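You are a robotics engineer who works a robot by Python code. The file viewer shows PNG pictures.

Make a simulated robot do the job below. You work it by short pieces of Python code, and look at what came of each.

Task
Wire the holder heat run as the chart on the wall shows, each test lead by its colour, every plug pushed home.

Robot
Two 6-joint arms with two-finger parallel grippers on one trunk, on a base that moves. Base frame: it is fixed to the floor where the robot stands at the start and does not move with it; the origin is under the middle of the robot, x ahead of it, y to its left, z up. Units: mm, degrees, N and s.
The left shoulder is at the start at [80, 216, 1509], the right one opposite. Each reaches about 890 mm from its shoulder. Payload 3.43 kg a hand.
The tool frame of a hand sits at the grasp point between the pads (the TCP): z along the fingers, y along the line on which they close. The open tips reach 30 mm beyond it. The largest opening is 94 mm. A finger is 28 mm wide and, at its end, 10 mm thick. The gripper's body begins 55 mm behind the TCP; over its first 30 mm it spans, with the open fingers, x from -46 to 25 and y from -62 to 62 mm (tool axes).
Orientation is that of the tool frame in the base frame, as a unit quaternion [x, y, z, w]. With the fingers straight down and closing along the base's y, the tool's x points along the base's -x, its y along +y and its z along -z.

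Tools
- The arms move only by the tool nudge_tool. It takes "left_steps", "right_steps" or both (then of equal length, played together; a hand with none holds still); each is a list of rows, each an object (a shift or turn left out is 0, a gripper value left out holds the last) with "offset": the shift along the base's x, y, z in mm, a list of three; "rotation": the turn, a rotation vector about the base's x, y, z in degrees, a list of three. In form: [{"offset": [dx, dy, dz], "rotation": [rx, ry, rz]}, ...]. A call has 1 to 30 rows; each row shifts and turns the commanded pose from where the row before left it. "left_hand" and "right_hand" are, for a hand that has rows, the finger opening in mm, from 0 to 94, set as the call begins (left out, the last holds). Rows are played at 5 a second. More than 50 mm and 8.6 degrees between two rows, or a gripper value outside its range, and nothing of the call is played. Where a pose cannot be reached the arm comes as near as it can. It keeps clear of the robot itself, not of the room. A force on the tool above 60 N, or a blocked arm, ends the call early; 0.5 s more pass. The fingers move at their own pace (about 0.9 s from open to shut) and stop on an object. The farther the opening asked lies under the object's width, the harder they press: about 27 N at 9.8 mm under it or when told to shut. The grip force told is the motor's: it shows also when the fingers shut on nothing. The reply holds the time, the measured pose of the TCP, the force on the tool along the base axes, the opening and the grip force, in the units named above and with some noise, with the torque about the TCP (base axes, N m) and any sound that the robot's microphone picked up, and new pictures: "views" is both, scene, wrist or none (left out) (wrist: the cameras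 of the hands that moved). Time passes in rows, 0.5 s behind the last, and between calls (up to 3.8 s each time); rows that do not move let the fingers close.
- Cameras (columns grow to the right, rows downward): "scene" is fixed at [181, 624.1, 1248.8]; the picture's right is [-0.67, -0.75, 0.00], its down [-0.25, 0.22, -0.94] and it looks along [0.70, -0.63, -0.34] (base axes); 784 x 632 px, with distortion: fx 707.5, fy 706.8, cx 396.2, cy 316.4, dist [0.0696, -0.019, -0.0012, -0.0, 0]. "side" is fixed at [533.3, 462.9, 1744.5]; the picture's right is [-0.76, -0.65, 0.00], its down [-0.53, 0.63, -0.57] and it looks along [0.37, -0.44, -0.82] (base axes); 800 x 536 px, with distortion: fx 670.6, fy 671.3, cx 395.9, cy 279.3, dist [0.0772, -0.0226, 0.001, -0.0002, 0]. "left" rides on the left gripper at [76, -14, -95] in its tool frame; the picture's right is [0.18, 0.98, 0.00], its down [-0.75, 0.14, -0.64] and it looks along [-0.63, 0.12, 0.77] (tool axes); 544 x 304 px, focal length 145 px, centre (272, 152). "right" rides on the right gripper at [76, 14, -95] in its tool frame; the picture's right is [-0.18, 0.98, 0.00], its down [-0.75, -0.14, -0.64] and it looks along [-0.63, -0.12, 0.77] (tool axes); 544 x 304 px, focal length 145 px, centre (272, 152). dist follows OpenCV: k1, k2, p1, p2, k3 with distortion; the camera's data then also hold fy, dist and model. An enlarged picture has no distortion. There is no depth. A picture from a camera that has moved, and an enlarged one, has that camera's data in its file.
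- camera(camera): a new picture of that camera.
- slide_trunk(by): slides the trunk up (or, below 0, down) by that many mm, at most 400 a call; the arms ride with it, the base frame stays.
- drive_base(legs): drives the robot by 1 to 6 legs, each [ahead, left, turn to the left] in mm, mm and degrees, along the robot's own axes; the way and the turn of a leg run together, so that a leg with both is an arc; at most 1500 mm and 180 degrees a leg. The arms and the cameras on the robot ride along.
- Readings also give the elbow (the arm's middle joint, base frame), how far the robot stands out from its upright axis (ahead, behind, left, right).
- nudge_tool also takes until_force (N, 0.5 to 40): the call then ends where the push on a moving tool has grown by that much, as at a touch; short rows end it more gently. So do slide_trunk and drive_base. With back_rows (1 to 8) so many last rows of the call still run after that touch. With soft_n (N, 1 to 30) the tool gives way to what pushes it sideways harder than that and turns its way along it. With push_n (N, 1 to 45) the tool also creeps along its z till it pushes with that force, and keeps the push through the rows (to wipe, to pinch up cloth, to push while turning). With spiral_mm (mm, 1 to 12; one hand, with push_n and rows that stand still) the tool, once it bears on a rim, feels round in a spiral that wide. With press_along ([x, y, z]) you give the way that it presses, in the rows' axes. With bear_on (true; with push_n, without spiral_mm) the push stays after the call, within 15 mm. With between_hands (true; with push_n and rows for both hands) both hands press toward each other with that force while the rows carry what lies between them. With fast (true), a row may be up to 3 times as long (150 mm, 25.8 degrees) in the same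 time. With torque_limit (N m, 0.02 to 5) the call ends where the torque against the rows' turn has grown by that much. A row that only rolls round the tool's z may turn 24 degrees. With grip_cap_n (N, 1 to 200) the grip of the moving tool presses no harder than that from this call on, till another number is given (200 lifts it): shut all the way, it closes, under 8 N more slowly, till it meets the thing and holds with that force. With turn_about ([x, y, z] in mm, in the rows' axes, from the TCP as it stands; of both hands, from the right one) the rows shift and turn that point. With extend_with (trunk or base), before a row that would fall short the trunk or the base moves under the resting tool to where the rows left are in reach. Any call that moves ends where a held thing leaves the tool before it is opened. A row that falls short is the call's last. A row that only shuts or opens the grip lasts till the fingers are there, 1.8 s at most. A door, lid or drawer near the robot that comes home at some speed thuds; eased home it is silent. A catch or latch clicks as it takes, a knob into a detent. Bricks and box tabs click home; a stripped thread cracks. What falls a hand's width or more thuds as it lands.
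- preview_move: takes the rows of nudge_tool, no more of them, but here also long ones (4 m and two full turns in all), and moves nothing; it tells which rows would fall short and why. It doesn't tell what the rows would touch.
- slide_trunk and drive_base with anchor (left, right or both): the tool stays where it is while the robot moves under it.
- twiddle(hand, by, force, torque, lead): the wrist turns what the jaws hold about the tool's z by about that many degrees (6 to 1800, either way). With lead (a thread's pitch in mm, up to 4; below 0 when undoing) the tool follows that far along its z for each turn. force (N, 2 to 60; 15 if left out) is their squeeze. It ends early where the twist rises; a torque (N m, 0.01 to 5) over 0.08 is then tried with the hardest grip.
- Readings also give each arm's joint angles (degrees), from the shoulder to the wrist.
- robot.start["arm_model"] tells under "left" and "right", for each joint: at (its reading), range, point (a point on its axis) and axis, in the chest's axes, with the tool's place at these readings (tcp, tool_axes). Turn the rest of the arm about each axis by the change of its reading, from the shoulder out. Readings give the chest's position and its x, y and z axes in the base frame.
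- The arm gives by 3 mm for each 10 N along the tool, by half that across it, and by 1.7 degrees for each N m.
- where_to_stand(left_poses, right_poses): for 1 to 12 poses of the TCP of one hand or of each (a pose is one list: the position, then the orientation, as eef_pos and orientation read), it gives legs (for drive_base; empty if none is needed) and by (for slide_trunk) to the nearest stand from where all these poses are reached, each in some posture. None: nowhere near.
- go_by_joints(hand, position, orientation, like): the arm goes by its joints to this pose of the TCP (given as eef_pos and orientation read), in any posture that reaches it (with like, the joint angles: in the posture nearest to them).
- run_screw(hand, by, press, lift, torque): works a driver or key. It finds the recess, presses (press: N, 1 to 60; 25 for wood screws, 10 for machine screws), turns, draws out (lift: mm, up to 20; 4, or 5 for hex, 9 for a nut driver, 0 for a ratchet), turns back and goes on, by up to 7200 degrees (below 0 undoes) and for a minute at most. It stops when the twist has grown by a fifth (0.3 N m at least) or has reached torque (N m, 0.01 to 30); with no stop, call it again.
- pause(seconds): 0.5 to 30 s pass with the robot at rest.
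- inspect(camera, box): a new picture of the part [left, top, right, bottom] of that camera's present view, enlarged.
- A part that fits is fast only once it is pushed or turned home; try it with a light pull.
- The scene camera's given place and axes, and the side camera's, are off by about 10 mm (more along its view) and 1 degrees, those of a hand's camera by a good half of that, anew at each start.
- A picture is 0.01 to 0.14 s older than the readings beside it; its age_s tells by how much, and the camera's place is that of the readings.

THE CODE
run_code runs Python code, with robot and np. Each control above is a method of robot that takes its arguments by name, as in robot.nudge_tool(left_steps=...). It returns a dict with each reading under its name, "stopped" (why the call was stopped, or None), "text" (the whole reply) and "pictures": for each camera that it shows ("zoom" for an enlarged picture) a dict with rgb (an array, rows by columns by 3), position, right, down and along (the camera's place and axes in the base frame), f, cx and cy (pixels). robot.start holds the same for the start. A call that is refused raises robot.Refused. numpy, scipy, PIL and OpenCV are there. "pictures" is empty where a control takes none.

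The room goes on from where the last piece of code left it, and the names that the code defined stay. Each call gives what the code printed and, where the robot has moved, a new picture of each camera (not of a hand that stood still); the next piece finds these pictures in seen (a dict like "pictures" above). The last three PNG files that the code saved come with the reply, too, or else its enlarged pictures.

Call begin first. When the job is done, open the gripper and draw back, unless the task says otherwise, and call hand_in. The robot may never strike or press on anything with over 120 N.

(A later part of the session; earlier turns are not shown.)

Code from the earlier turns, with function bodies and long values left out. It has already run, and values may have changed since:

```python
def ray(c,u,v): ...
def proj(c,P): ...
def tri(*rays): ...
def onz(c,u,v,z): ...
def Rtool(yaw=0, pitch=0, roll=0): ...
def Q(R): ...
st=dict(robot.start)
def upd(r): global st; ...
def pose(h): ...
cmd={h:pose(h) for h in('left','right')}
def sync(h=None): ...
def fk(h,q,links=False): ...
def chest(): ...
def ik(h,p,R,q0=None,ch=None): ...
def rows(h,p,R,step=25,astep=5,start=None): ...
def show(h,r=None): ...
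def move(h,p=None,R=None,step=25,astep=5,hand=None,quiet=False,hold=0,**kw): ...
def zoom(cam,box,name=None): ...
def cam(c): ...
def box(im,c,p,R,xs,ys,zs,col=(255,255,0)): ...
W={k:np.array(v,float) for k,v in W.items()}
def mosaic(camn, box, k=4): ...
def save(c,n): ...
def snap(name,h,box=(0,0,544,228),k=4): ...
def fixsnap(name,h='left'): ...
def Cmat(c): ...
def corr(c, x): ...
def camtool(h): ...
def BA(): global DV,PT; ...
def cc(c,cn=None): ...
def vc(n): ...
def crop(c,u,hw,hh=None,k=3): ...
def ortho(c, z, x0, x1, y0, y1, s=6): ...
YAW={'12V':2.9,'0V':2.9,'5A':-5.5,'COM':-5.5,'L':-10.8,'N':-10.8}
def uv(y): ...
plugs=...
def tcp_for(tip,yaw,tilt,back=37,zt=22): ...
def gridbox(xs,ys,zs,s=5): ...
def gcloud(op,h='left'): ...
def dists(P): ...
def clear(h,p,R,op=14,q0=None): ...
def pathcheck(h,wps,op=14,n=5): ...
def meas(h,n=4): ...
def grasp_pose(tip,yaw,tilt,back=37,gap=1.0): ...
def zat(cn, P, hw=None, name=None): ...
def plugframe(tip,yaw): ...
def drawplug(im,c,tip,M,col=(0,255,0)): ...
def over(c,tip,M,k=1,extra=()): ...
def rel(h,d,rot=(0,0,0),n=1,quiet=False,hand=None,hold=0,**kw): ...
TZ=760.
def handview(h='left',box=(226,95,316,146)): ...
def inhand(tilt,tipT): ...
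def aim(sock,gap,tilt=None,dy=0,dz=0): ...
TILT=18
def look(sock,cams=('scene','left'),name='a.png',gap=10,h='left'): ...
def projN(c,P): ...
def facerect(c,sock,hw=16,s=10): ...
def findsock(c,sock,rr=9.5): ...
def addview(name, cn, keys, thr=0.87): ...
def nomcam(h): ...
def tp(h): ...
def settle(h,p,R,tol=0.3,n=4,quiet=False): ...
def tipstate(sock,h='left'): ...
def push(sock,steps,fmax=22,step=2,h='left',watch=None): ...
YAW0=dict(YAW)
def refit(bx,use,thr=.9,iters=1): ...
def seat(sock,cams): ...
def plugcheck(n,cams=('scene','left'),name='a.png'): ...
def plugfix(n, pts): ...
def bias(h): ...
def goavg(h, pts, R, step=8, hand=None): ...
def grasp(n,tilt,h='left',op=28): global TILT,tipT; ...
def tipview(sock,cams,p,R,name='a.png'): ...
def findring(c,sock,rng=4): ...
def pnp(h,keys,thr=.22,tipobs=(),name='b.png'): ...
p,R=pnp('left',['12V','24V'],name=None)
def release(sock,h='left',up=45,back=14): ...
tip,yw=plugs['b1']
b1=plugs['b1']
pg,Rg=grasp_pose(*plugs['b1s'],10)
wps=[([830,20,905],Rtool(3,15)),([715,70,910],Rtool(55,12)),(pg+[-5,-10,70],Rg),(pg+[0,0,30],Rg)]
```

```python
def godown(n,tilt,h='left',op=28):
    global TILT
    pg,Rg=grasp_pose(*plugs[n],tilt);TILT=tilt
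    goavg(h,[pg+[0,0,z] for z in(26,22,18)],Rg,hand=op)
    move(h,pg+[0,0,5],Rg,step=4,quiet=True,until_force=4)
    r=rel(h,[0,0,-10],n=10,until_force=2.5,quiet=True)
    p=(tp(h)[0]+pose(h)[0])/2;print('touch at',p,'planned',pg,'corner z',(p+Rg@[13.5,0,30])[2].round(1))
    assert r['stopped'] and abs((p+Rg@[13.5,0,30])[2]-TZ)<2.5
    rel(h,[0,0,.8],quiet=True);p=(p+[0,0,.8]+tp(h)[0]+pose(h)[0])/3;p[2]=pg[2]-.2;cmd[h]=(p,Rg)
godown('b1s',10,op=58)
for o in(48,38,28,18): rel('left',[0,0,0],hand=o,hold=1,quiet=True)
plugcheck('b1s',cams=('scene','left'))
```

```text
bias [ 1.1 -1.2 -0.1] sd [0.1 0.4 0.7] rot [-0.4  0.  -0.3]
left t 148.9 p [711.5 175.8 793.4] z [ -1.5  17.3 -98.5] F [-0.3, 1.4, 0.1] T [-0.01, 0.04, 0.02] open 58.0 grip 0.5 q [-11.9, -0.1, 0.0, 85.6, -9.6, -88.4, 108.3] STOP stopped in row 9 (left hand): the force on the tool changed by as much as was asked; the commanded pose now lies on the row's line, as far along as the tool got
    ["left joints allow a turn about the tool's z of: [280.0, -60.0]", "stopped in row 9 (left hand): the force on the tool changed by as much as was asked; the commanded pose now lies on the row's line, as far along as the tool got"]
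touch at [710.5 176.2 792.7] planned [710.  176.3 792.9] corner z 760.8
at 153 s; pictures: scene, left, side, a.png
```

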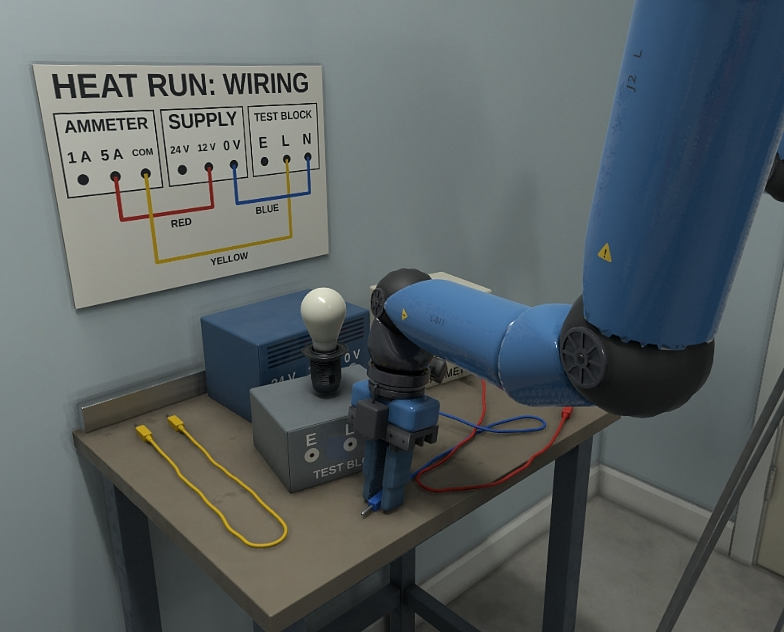

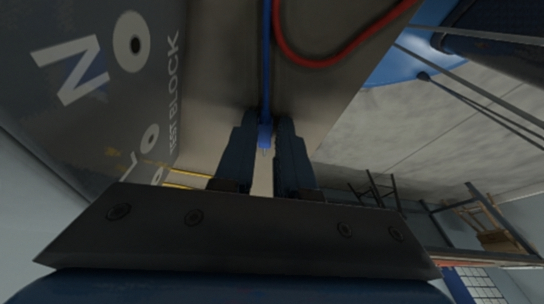

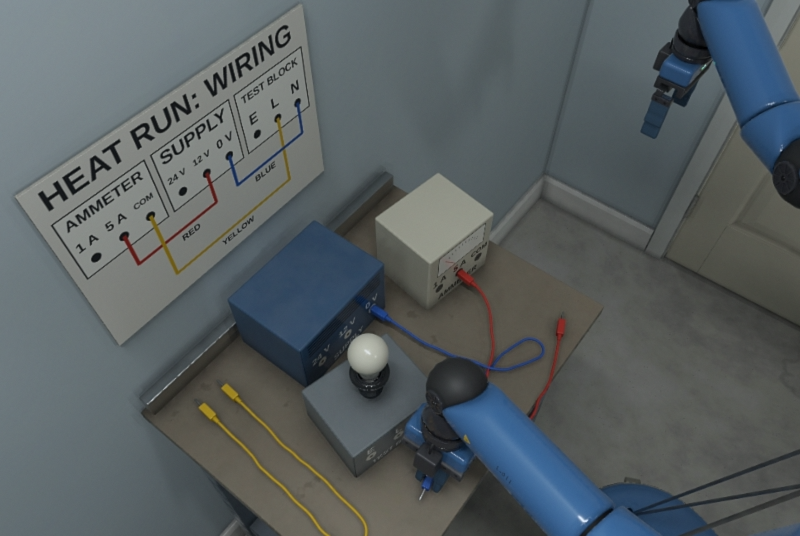

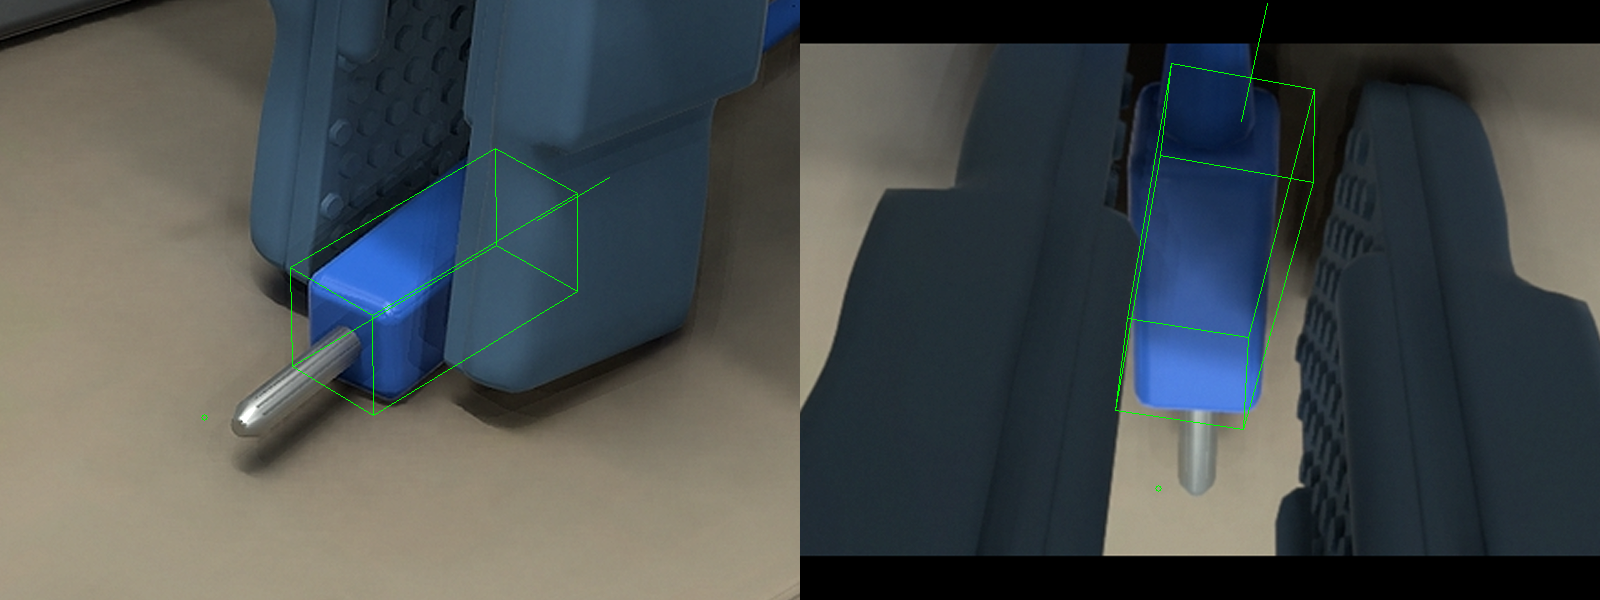

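```python
rel('left',[0,0,0],hand=0,hold=3)
p,Rg=cmd['left'];tipT=Rg.T@(np.r_[plugs['b1s'][0][:2],765.7]-p)+Rg.T@(uv(95)*-1.0);tipT[1]=0;print(tipT)
rel('left',[-4,0,36],n=5)
save(over(handview(box=(214,100,322,160)),*inhand(10,tipT),2),'b.png')
wps=[([695,155,840],Rtool(45,10)),(aim('N',22)[0]+[0,0,3],aim('N',22)[1])];pathcheck('left',wps+[aim('N',-18)])
for w in wps: move('left',*w,step=10,astep=4)
goavg('left',[aim('N',g)[0] for g in(20,15,10)],aim('N',0)[1])
p,R=pnp('left',['N','L','E'],name=None);tipview('N',['scene','side','left'],p,R)
```

```text
left t 154.3 p [710.7 175.5 791.9] z [ -1.3  17.3 -98.5] F [-0.3, 0.3, 0.7] T [0.04, -0.02, -0.03] open 10.8 grip 26.9 q [-12.0, -0.1, 0.0, 85.5, -9.7, -88.4, 108.5] 
    ["left joints allow a turn about the tool's z of: [280.0, -60.0]"]
[-35.5   0.   33.7]
left t 155.7 p [706.1 175.3 829.3] z [ -1.3  17.3 -98.5] F [0.2, 0.8, -0.7] T [0.0, -0.04, 0.01] open 10.8 grip 26.9 q [-12.2, -1.7, 0.0, 93.9, -9.7, -95.1, 107.5] 
    ["left joints allow a turn about the tool's z of: [280.0, -60.0]"]
[695 155 840] {'fing': ('table', 39.0), 'fing2': ('block', 48.7), 'body': ('block', 42.6), 'cam': ('block', 58.6), 'arm': ('bulb', 63), 'ik': 0, 'q5': -94}
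[706.7 136.6 834.4] {'fing': ('table', 42.4), 'fing2': ('block', 44.4), 'body': ('block', 62.2), 'cam': ('block', 121.0), 'arm': ('bulb', 90), 'ik': 0, 'q5': -88}
[746.  129.1 831.4] {'fing': ('block', 4.4), 'fing2': ('block', 4.4), 'body': ('bulb', 31.2), 'cam': ('block', 106.3), 'arm': ('bulb', 54), 'ik': 0, 'q5': -83}
left t 158.7 p [695.7 157.  842.2] z [ 12.3  12.5 -98.5] F [-0.1, 0.7, 0.0] T [0.0, 0.0, -0.01] open 10.8 grip 26.7 q [-15.4, -7.2, 0.0, 101.9, -8.7, -89.8, 60.8] 
    ["left joints allow a turn about the tool's z of: [230.0, -110.0]"]
left t 162.0 p [707.3 138.4 835.8] z [ 17.1  -3.5 -98.5] F [0.5, -1.5, -0.6] T [0.02, 0.02, 0.01] open 10.8 grip 27.0 q [-12.8, -7.5, 0.0, 101.2, -0.3, -83.6, 3.0] 
    ["left joints allow a turn about the tool's z of: [170.0, -170.0]"]
bias [-0.6 -0.2  0.5] sd [0.7 0.2 0.4] rot [-0.2 -0.   0.6]
  N 0.32 [ 0.5 -1.2]
  L 0.37 [ 0.9 -1.4]
  E 1.0 [ 0.9 -1.4]
pnp ['N', 'L', 'E'] [-0.3  0.5  0.3] res [-0.  -0.3 -0.3  0.1  0.6  0.2]
tip: depth -10.5 side -0.3 up 0.7
at 164 s; pictures: scene, left, side, b.png
```

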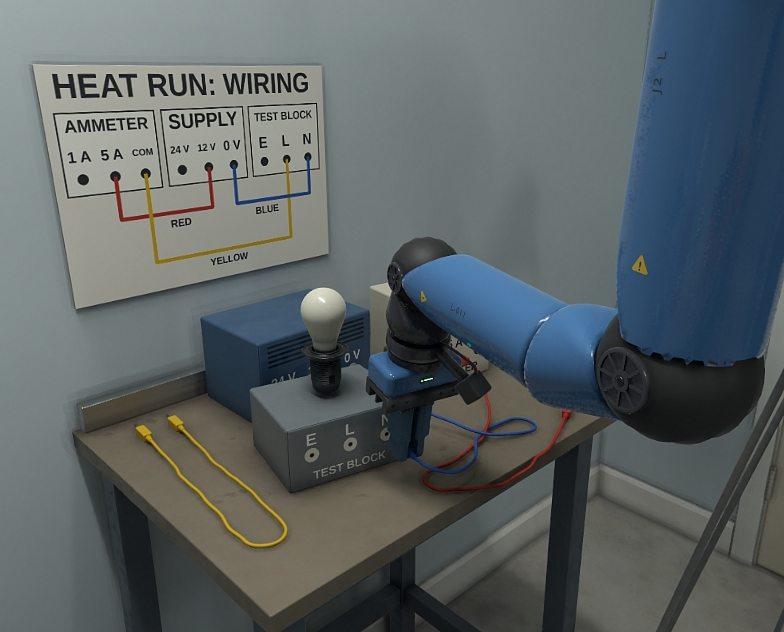

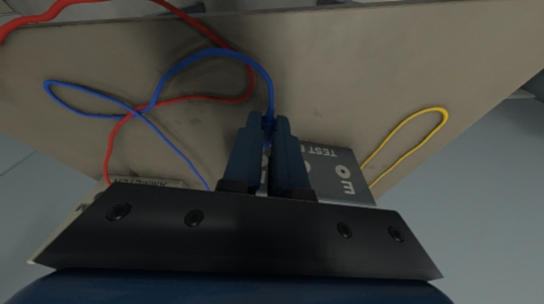

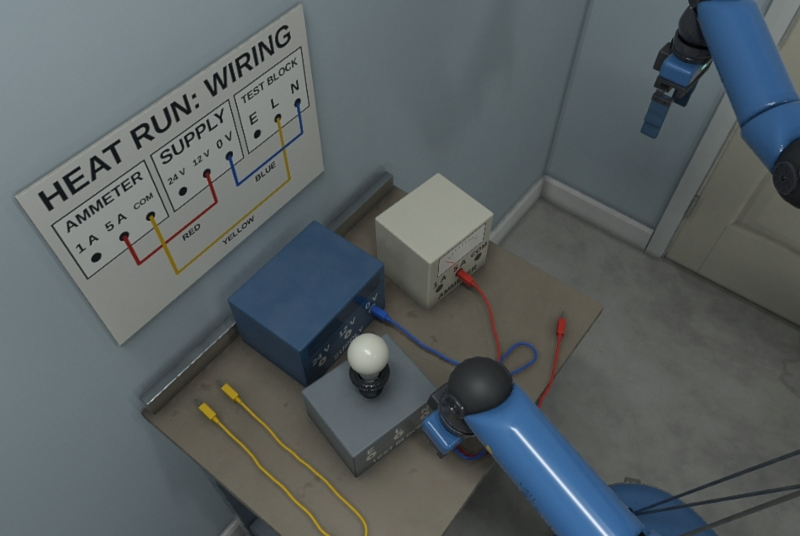

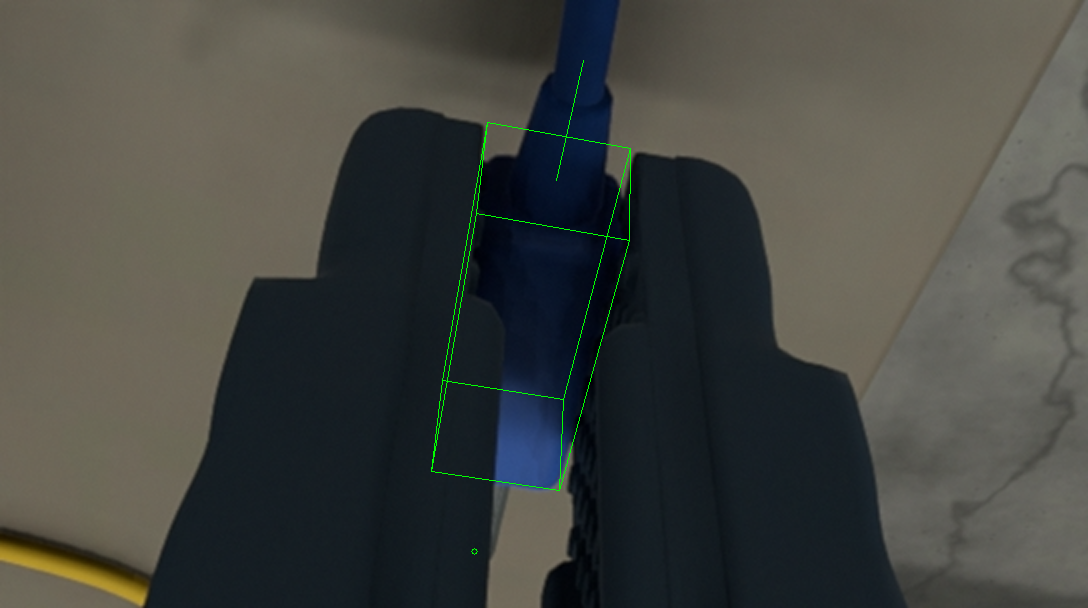

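View /workdir/runs/start0/a.png

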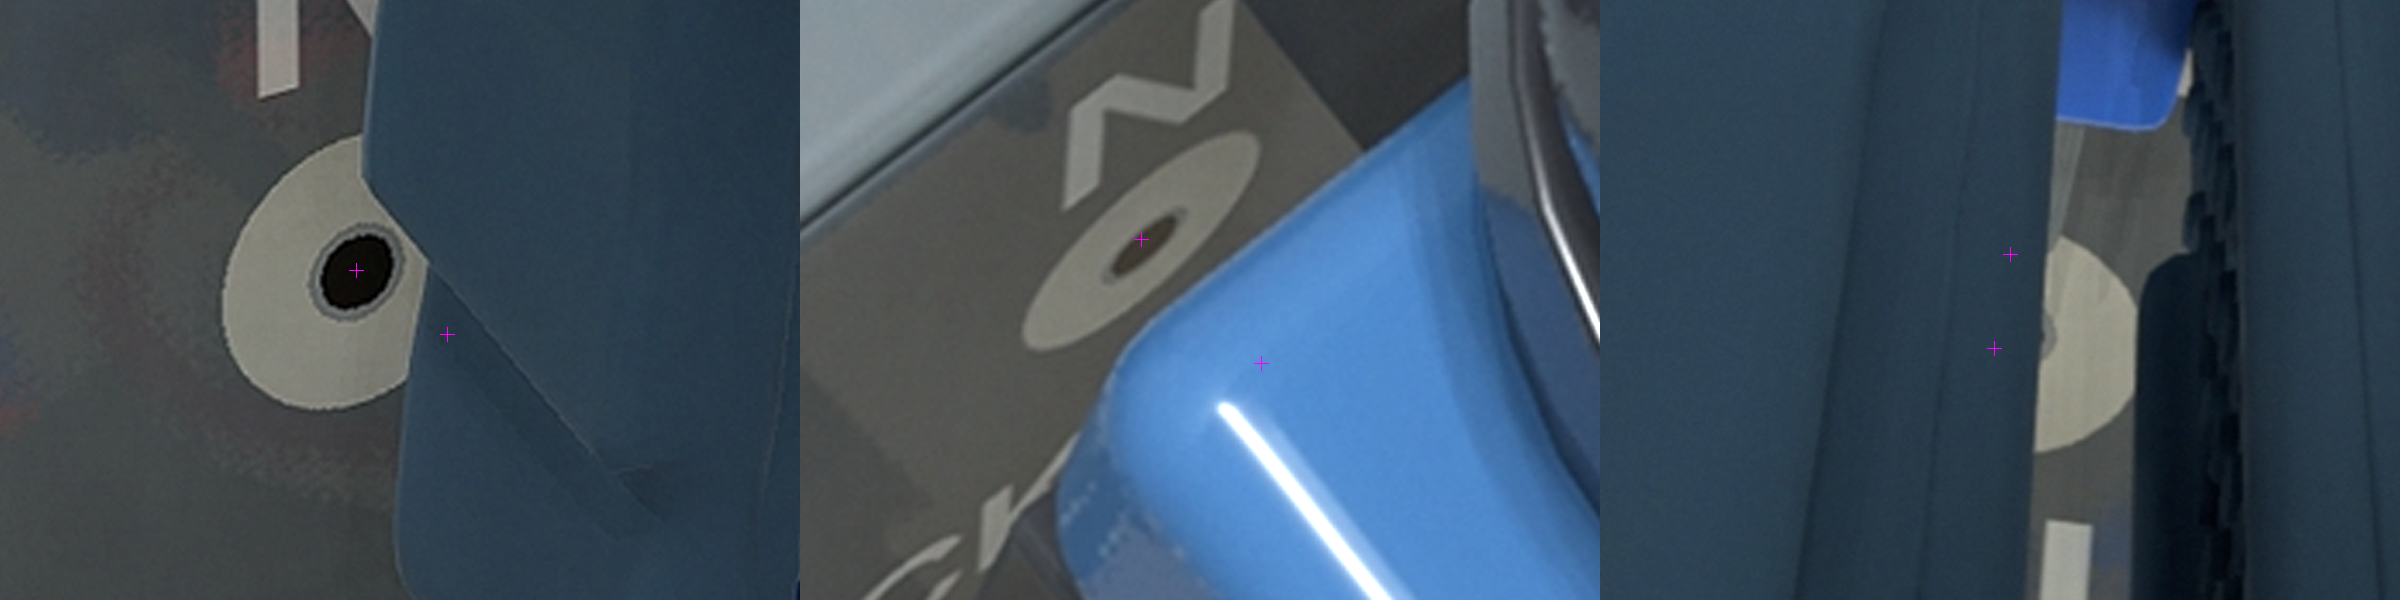

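```python
tipT=tipT+Rtool(0,10).T@np.array([1.0,0,0])
def enter(sock,keys,h='left',want=(-.3,.8)):
    a=uv(YAW[sock]);b=uv(YAW[sock]+90)
    for g in(5,2):
        p,R=pnp(h,keys,name=None);d=p+R@tipT-W[sock];print('tip',round(d@a,1),round(d@b,1),round(d[2],1))
        e=(want[0]-d@b)*b+(want[1]-d[2])*np.array([0,0,1.]);rel(h,a*(-g-d@a)+e*.8,n=3,hold=1,quiet=True)
    p,R=pnp(h,keys,name=None);d=p+R@tipT-W[sock];print('tip',round(d@a,1),round(d@b,1),round(d[2],1))
    e=(want[0]-d@b)*b+(want[1]-d[2])*np.array([0,0,1.])
    if np.linalg.norm(e)>.5: rel(h,e*.7,hold=1,quiet=True)
    push(sock,5,fmax=6,step=1.5,h=h)
    p,R=pnp(h,keys,name=None);tipview(sock,[h],p,R)
enter('N',['N','L','E'])
```

```text
N 0.32 [ 0.5 -1.2]
  L 0.37 [ 0.9 -1.3]
  E 1.0 [ 0.9 -1.4]
pnp ['N', 'L', 'E'] [-0.3  0.5  0.2] res [-0.  -0.3 -0.4 -0.1  0.6  0.3]
tip -9.5 -0.3 0.7
  N 0.37 [ 1.2 -0.7]
  L 0.42 [ 1.3 -0.7]
  E 1.0 [ 1.3 -0.8]
pnp ['N', 'L', 'E'] [-0.2 -0.5  0.2] res [-0.6 -0.3 -0.4 -0.2  0.4  0.3]
tip -5.2 0.9 0.4
  N 0.27 [ 1.7 -0.6]
  L 0.51 [ 1.8 -0.5]
  E 1.0 [ 1.7 -0.5]
pnp ['N', 'L', 'E'] [-0.5  0.1  0. ] res [-0.4 -0.2 -0.3 -0.2  0.5  0.1]
tip -2.7 -0.1 0.3
tip depth -1.0 side 0.2 up 1.0 | F along 0.1 side -0.6 up -0.9 | open 10.8
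tip depth -0.3 side -0.8 up -0.8 | F along 0.0 side 0.8 up 0.4 | open 10.8
tip depth 1.6 side -0.5 up 0.8 | F along -1.4 side -0.3 up -0.9 | open 10.8
tip depth 2.9 side 0.2 up -1.0 | F along -2.0 side 0.1 up -2.4 | open 10.8
tip depth 3.2 side -0.2 up -0.4 | F along -0.7 side -0.3 up -3.2 | open 10.8
  N 0.28 [ 0.1 -0.7]
  L 0.62 [ 0.3 -0.8]
  E 1.0 [ 0.3 -0.8]
pnp ['N', 'L', 'E'] [-0.6  0.4  0.4] res [-0.6 -0.2 -0.3  0.   0.9  0.1]
tip: depth 4.0 side -0.0 up -0.3
at 172 s; pictures: scene, left, side, a.png
```

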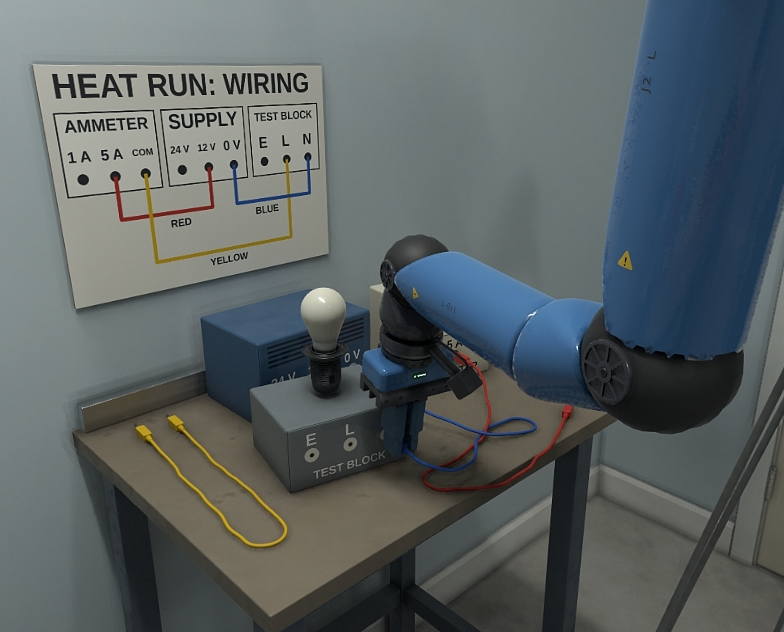

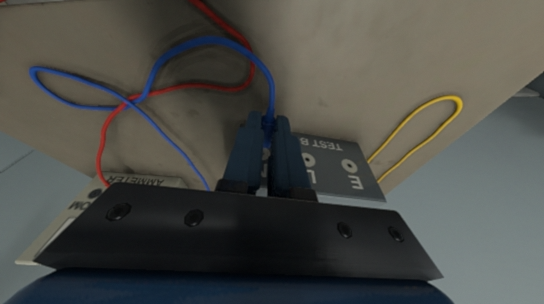

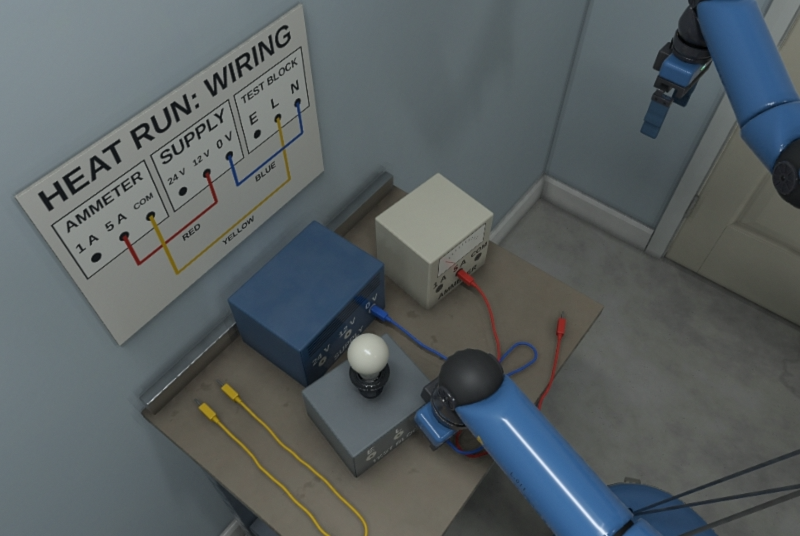

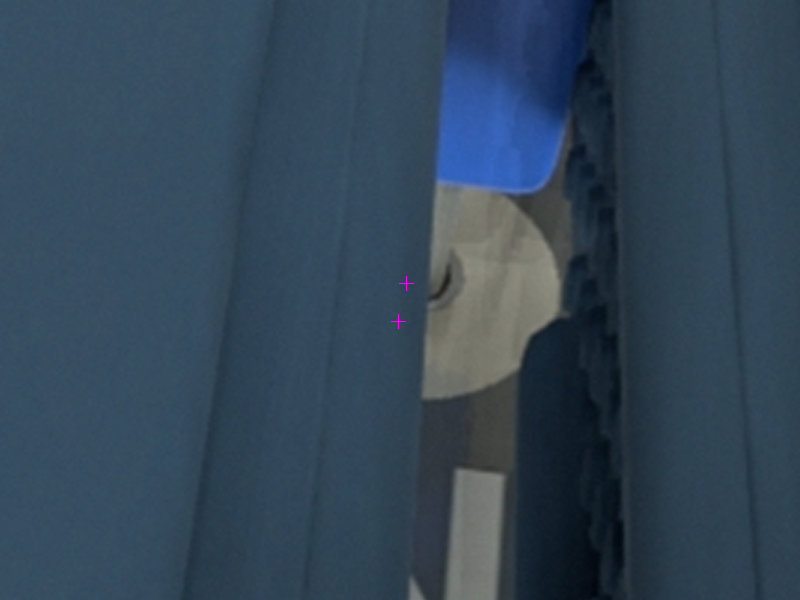

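```python
push('N',15,fmax=20,step=1.7,watch=('scene','L'))
p,R=pnp('left',['N','L','E'],name=None);tipview('N',['left'],p,R)
```

```text
tip depth 6.6 side -0.5 up -0.7 | F along -2.3 side -0.1 up -0.5 | open 10.8
     box seen off by [-0. -0.] 0.99
tip depth 6.7 side -0.3 up 0.7 | F along -3.5 side -0.5 up 0.7 | open 10.8
     box seen off by [-0. -0.] 0.99
tip depth 7.0 side -0.1 up -0.1 | F along -4.6 side 0.2 up -0.9 | open 10.8
     box seen off by [-0. -0.] 0.99
tip depth 9.3 side -1.6 up -0.2 | F along -2.7 side -0.0 up -1.7 | open 10.8
     box seen off by [-0. -0.] 0.99
tip depth 10.8 side 0.5 up -1.1 | F along -3.5 side 0.8 up -1.2 | open 10.8
     box seen off by [-0. -0.] 0.99
tip depth 11.2 side 0.6 up -1.1 | F along -5.8 side -0.1 up 0.9 | open 10.8
     box seen off by [-0. -0.] 0.99
tip depth 12.8 side 1.4 up 0.4 | F along -7.3 side -0.7 up 1.2 | open 10.8
     box seen off by [-0. -0.] 0.99
tip depth 12.3 side 0.0 up -1.0 | F along -7.7 side 3.1 up 2.1 | open 10.8
     box seen off by [-0. -0.] 0.99
tip depth 13.4 side -0.1 up 0.2 | F along -11.6 side 2.8 up 2.5 | open 10.8
     box seen off by [-0. -0.] 0.99
tip depth 17.4 side -0.2 up -1.0 | F along -8.7 side -1.1 up 1.0 | open 10.8
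     box seen off by [-0. -0.] 0.99
tip depth 17.3 side -1.2 up -0.6 | F along -9.2 side 0.3 up -2.5 | open 10.8
     box seen off by [-0. -0.] 0.99
tip depth 17.8 side -1.2 up -0.7 | F along -13.0 side -1.5 up 0.5 | open 10.8
     box seen off by [-0. -0.] 0.99
tip depth 17.6 side 0.1 up -0.8 | F along -15.3 side -0.1 up 0.6 | open 10.8
     box seen off by [-0. -0.] 0.99
tip depth 19.0 side -2.3 up -1.0 | F along -17.1 side -1.8 up 1.4 | open 10.8
     box seen off by [-0.8  0.8] 0.99
tip depth 20.5 side -1.9 up -2.0 | F along -15.8 side -3.0 up 0.2 | open 10.8
     box seen off by [-1.3  1.4] 0.99
  N 0.14 [-2.5  1.1]
  L 1.0 [-2.9  0.2]
  E 0.78 [-2.4 -0.9]
pnp ['L', 'E'] [-0.9  2.8  0.3] res [ 1.7 -1.8 -0.1  1.7]
tip: depth 20.2 side 0.3 up -1.3
at 189 s; pictures: scene, left, side, a.png
```

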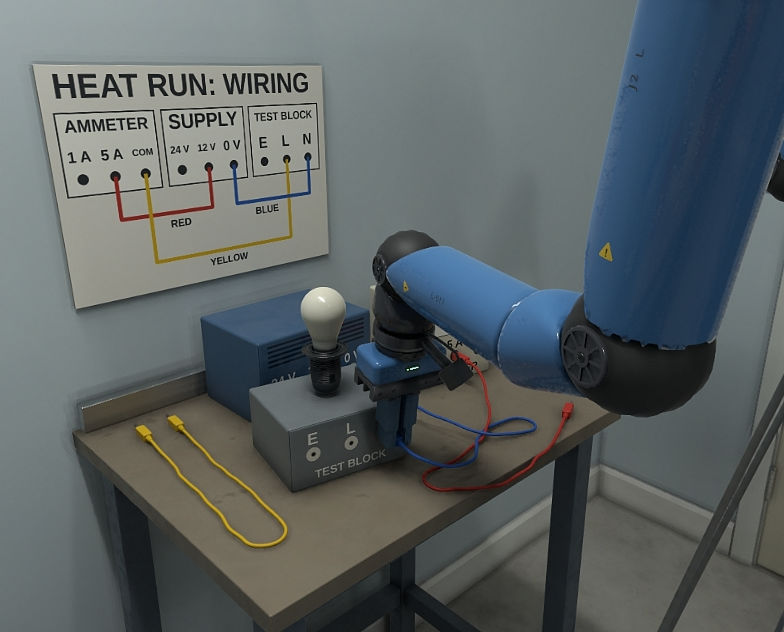

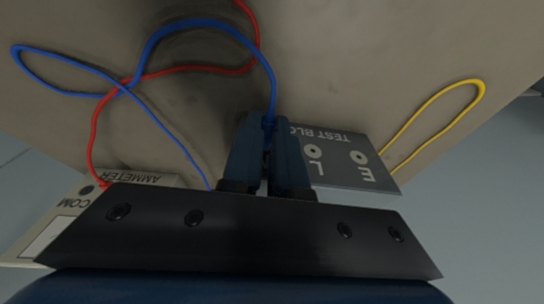

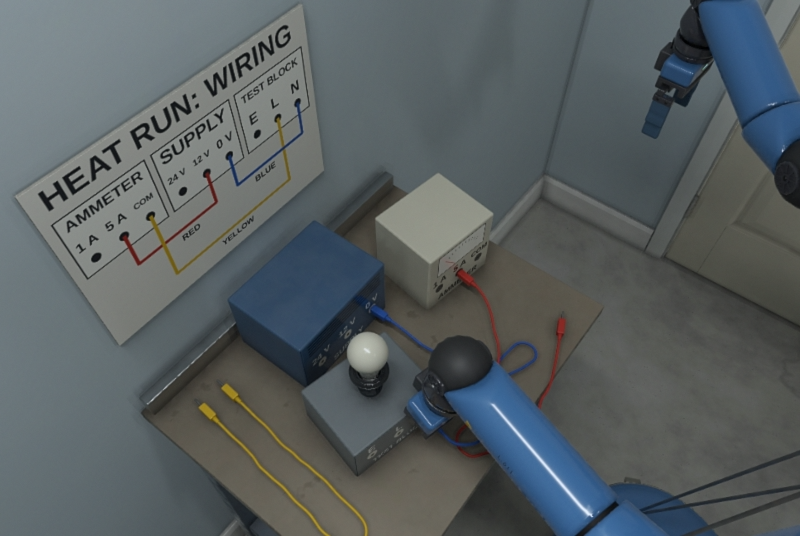

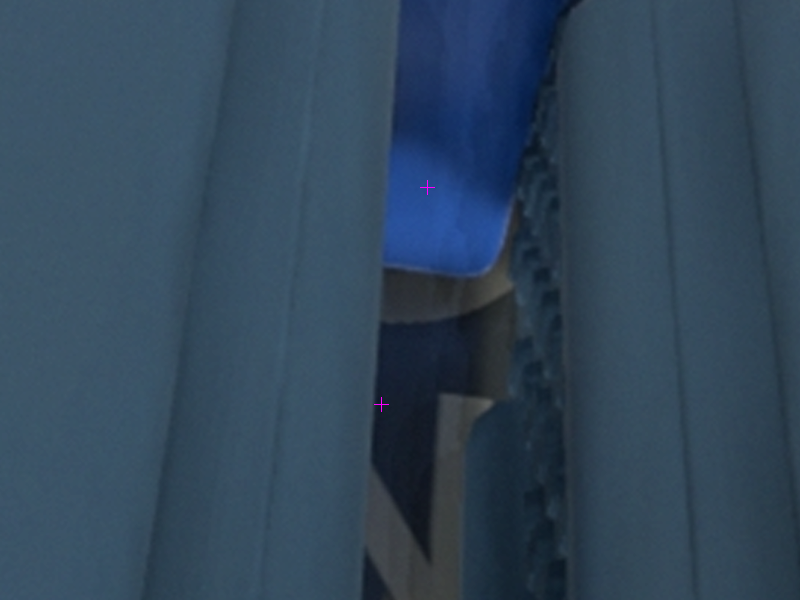

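```python
release('N',up=60,back=14)
refit('block',[('scene','E'),('scene','L'),('side','E'),('side','L'),('left','L'),('left','E')])
save(seat('N',['scene','left']),'a.png')
```

```text
tip depth 21.4 side -2.2 up -1.5 | F along -9.3 side -5.1 up -0.7 | open 10.8
tip depth 21.1 side -2.8 up -0.6 | F along -2.7 side -3.8 up -1.0 | open 10.8
left t 192.8 p [750.5 126.1 831.7] z [ 16.4  -4.  -98.6] F [0.3, -0.6, 0.5] T [-0.01, 0.01, 0.01] open 23.9 grip 0.0 q [-12.7, -0.4, 0.0, 92.9, 0.1, -82.7, 1.9] 
    ["left joints allow a turn about the tool's z of: [170.0, -170.0]"]
left t 194.3 p [735.7 129.5 893.2] z [ 17.1  -3.5 -98.5] F [0.3, 0.5, -0.2] T [0.03, 0.01, -0.03] open 23.9 grip 0.0 q [-13.0, -2.4, 0.0, 106.1, -0.4, -93.7, 2.1] 
    ["left joints allow a turn about the tool's z of: [170.0, -170.0]"]
  scene E 0.99 [-2.   0.5]
  scene L 0.99 [-1.3  1.4]
  side E 0.97 [-1.7  3. ]
  side L 0.94 [-0.6  6.5]
  left L 0.83 [-3.4  4.3]
  left E 0.98 [-4.   2.7]
block moved [ 1.6 -2.7  1.3] total [ 1.6 -2.7  0. ] 1.3 res 1.0
at 194 s; pictures: scene, left, side, a.png
```

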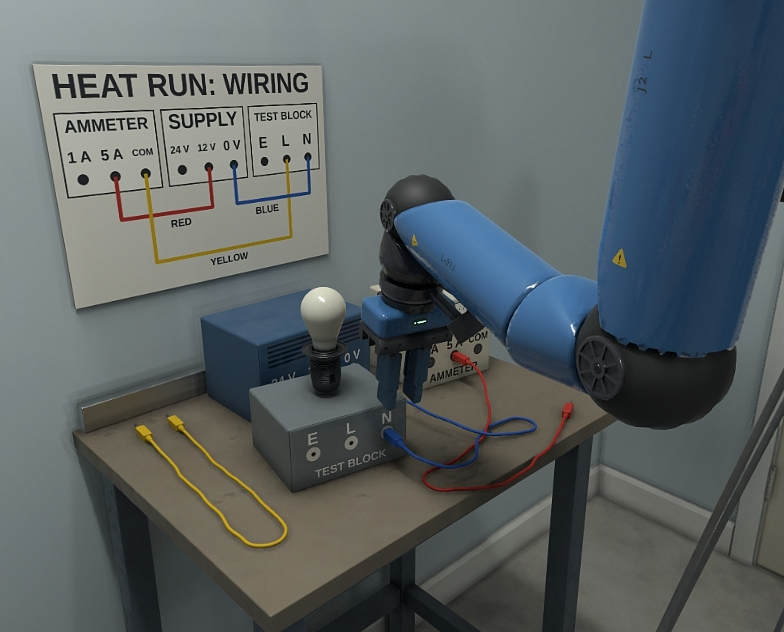

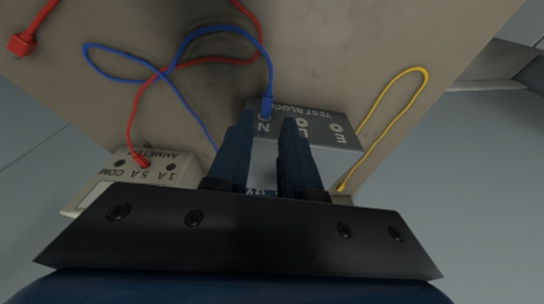

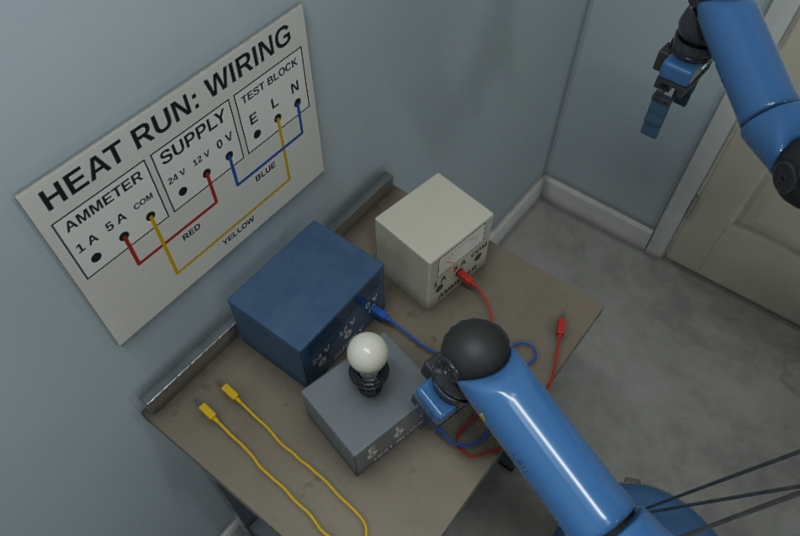

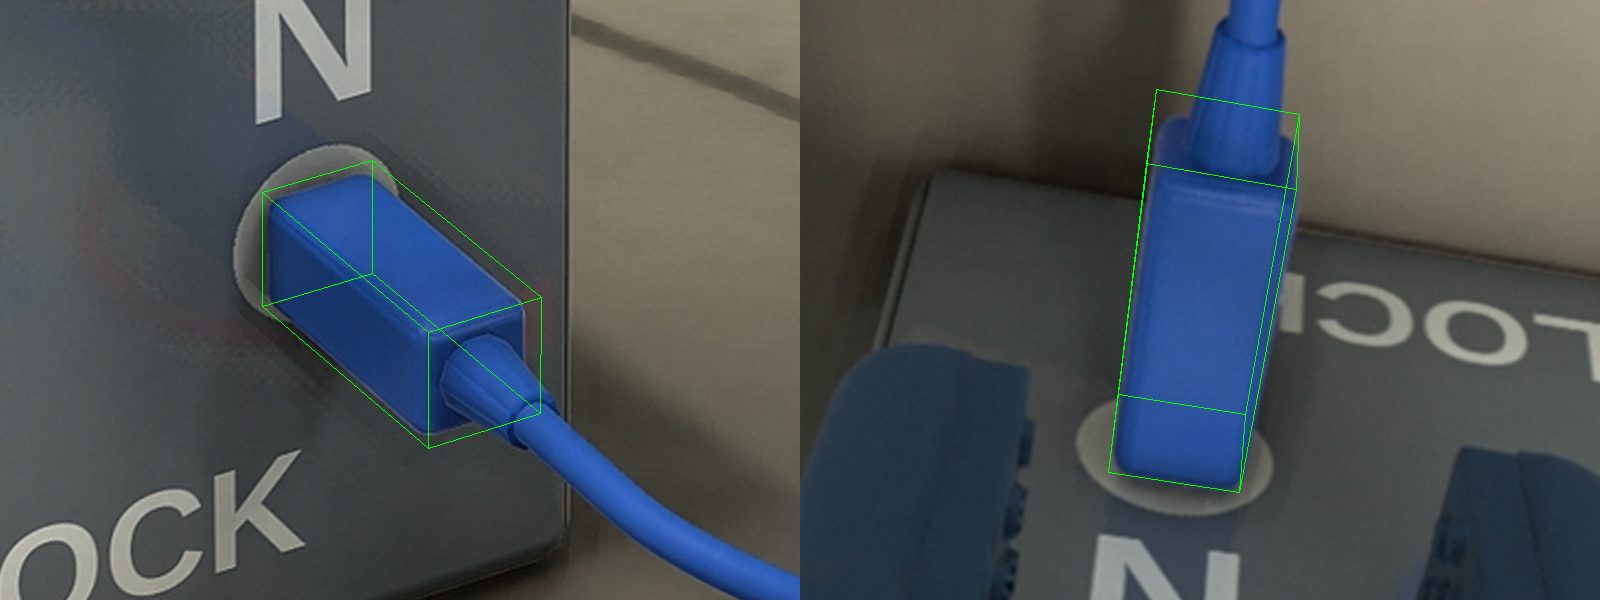

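```python
cmd['left']=(cmd['left'][0],Rtool(YAW0['N'],10))
Rp=Rtool(2,0)
wps=[([770,50,915],Rtool(0,5)),([900,60,930],Rp),([920,88,915],Rp),([920,88,848],Rp)];pathcheck('left',wps,1)
```

```text
[770  50 915] {'fing': ('block', 27.7), 'fing2': ('block', 27.7), 'body': ('bulb', 40.4), 'cam': ('bulb', 136.2), 'arm': ('bulb', 99), 'ik': 0, 'q5': -101}
[900  60 930] {'fing': ('supply', 40.6), 'fing2': ('supply', 40.6), 'body': ('bulb', 21.8), 'cam': ('bulb', 67.5), 'arm': ('bulb', 97), 'ik': 0, 'q5': -101}
[920  88 915] {'fing': ('supply', 17.2), 'fing2': ('supply', 17.2), 'body': ('bulb', 22.4), 'cam': ('bulb', 37.2), 'arm': ('bulb', 86), 'ik': 0, 'q5': -95}
[920  88 848] {'fing': ('block', 5.6), 'fing2': ('block', 5.6), 'body': ('bulb', 15.8), 'cam': ('bulb', 36.7), 'arm': ('bulb', 35), 'ik': 0, 'q5': -89}
at 194 s; pictures: none, as the robot has not moved
```

```python
move('left',*wps[0],hand=2,quiet=True);move('left',[895,50,930],Rp,quiet=True)
goavg('left',[[921,70,922],[922,86,915],[922,86,900]],Rp)
move('left',[922,86,848],Rp,step=5,until_force=4)
print(bias('left'))
zat('side',[900,90,860],hw=90,name='a.png');zat('scene',[900,90,880],hw=90,name='b.png')
```

```text
bias [ 0.   0.4 -1.6] sd [0.4 0.7 0.6] rot [ 0.2 -0.2 -0.2]
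left t 203.3 p [923.5  86.4 850.1] z [  -0.4   -0.2 -100. ] F [-0.1, -0.3, -0.8] T [-0.01, -0.01, -0.02] open 1.5 grip 0.1 q [-12.6, 42.2, 0.0, 32.4, 0.3, -74.7, 14.7] 
    ["left joints allow a turn about the tool's z of: [180.0, -150.0]"]
[1.9 0.7 1.6]
at 203 s; pictures: scene, left, side, a.png, b.png
```

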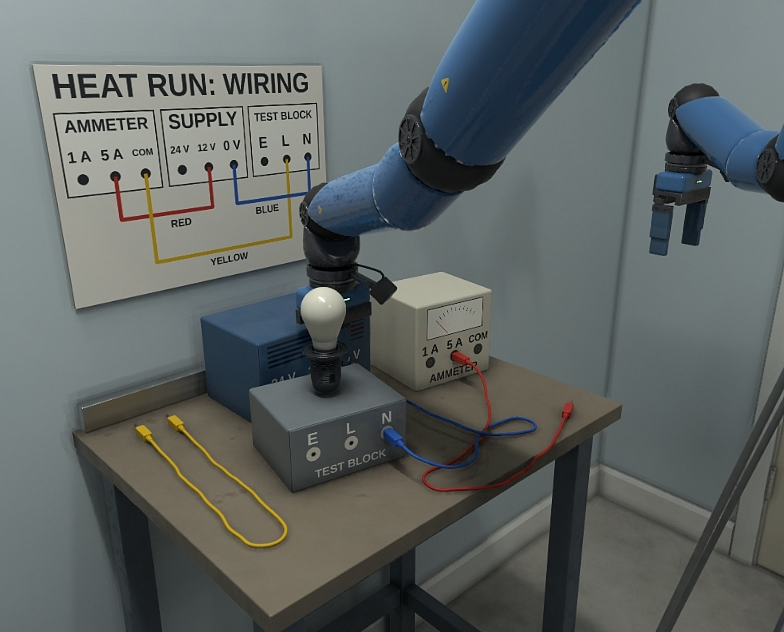

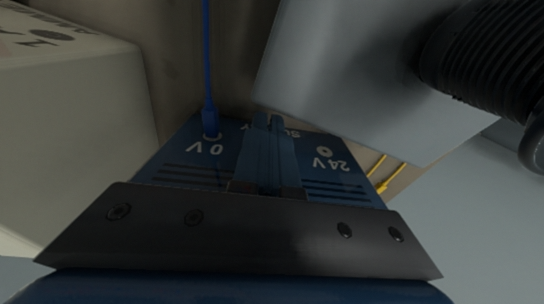

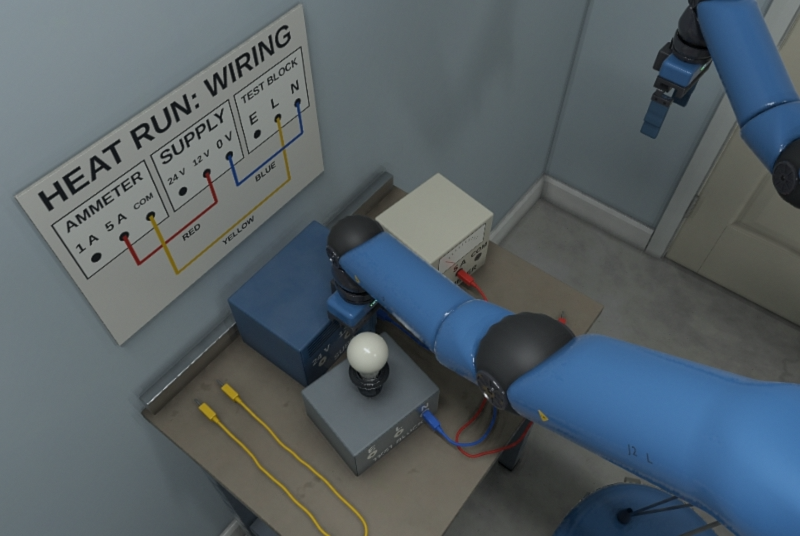

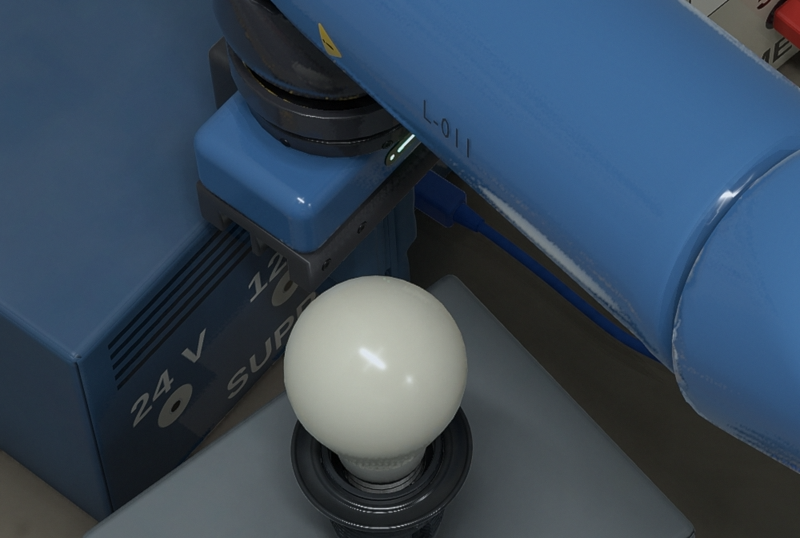

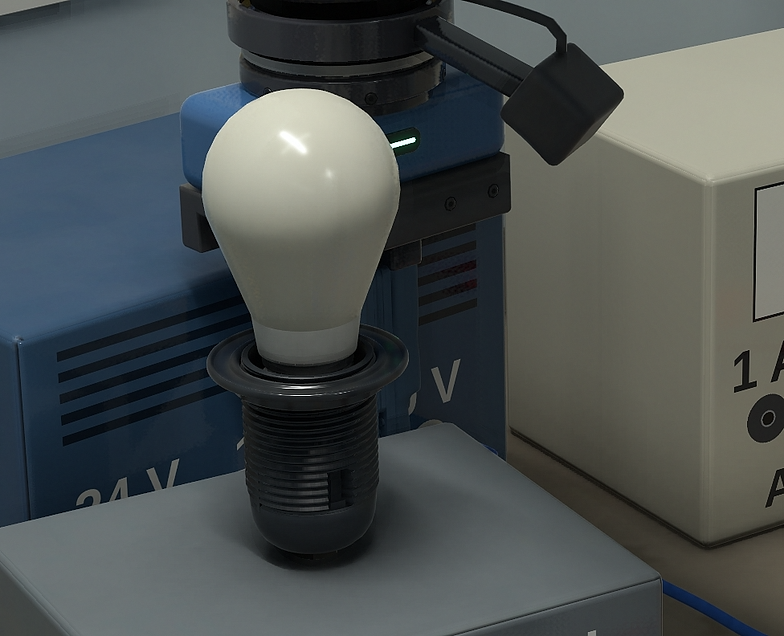

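```python
r=rel('left',[-20,0,0],n=14,until_force=4)
for i in range(4):
    r=rel('left',[-8,1.8,0],n=5,until_force=30,hold=1)
    if r['stopped'] or np.linalg.norm(st['left_force'])>32: break
```

```text
left t 205.7 p [913.6  85.8 849.5] z [   0.    -0.4 -100. ] F [0.3, -0.4, -0.3] T [0.01, -0.04, 0.02] open 1.5 grip 0.1 q [-12.9, 38.2, 0.0, 39.9, 0.3, -78.0, 15.0] STOP stopped in row 9 (left hand): the force on the tool changed by as much as was asked; the commanded pose now lies on the row's line, as far along as the tool got
    ["left joints allow a turn about the tool's z of: [180.0, -150.0]", "stopped in row 9 (left hand): the force on the tool changed by as much as was asked; the commanded pose now lies on the row's line, as far along as the tool got"]
left t 207.1 p [911.   84.9 850.4] z [   0.6   -0.8 -100. ] F [9.8, -5.8, -1.5] T [-0.02, -0.08, -0.09] open 1.1 grip 0.1 q [-13.0, 36.2, 0.0, 43.6, 0.4, -79.2, 15.0] 
    ["left joints allow a turn about the tool's z of: [180.0, -150.0]"]
left t 208.5 p [901.4  85.6 850.5] z [   0.8   -0.8 -100. ] F [10.6, -9.6, -0.8] T [0.0, -0.08, 0.02] open 0.1 grip 0.1 q [-13.1, 34.0, 0.0, 47.7, 0.4, -80.9, 15.1] 
    ["left joints allow a turn about the tool's z of: [180.0, -150.0]"]
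left t 210.0 p [892.8  86.8 850.2] z [   0.8   -0.8 -100. ] F [8.6, -8.4, -0.2] T [-0.05, -0.02, 0.02] open 0.1 grip 0.1 q [-13.1, 31.8, 0.0, 51.5, 0.4, -82.6, 15.2] 
    ["left joints allow a turn about the tool's z of: [180.0, -150.0]"]
left t 211.3 p [885.7  89.6 849.4] z [   1.    -0.8 -100. ] F [9.1, -9.7, -0.3] T [-0.01, -0.07, 0.03] open 0.0 grip 0.2 q [-13.1, 29.8, 0.0, 54.9, 0.4, -83.9, 15.2] 
    ["left joints allow a turn about the tool's z of: [180.0, -150.0]"]
at 211 s; pictures: scene, left, side
```

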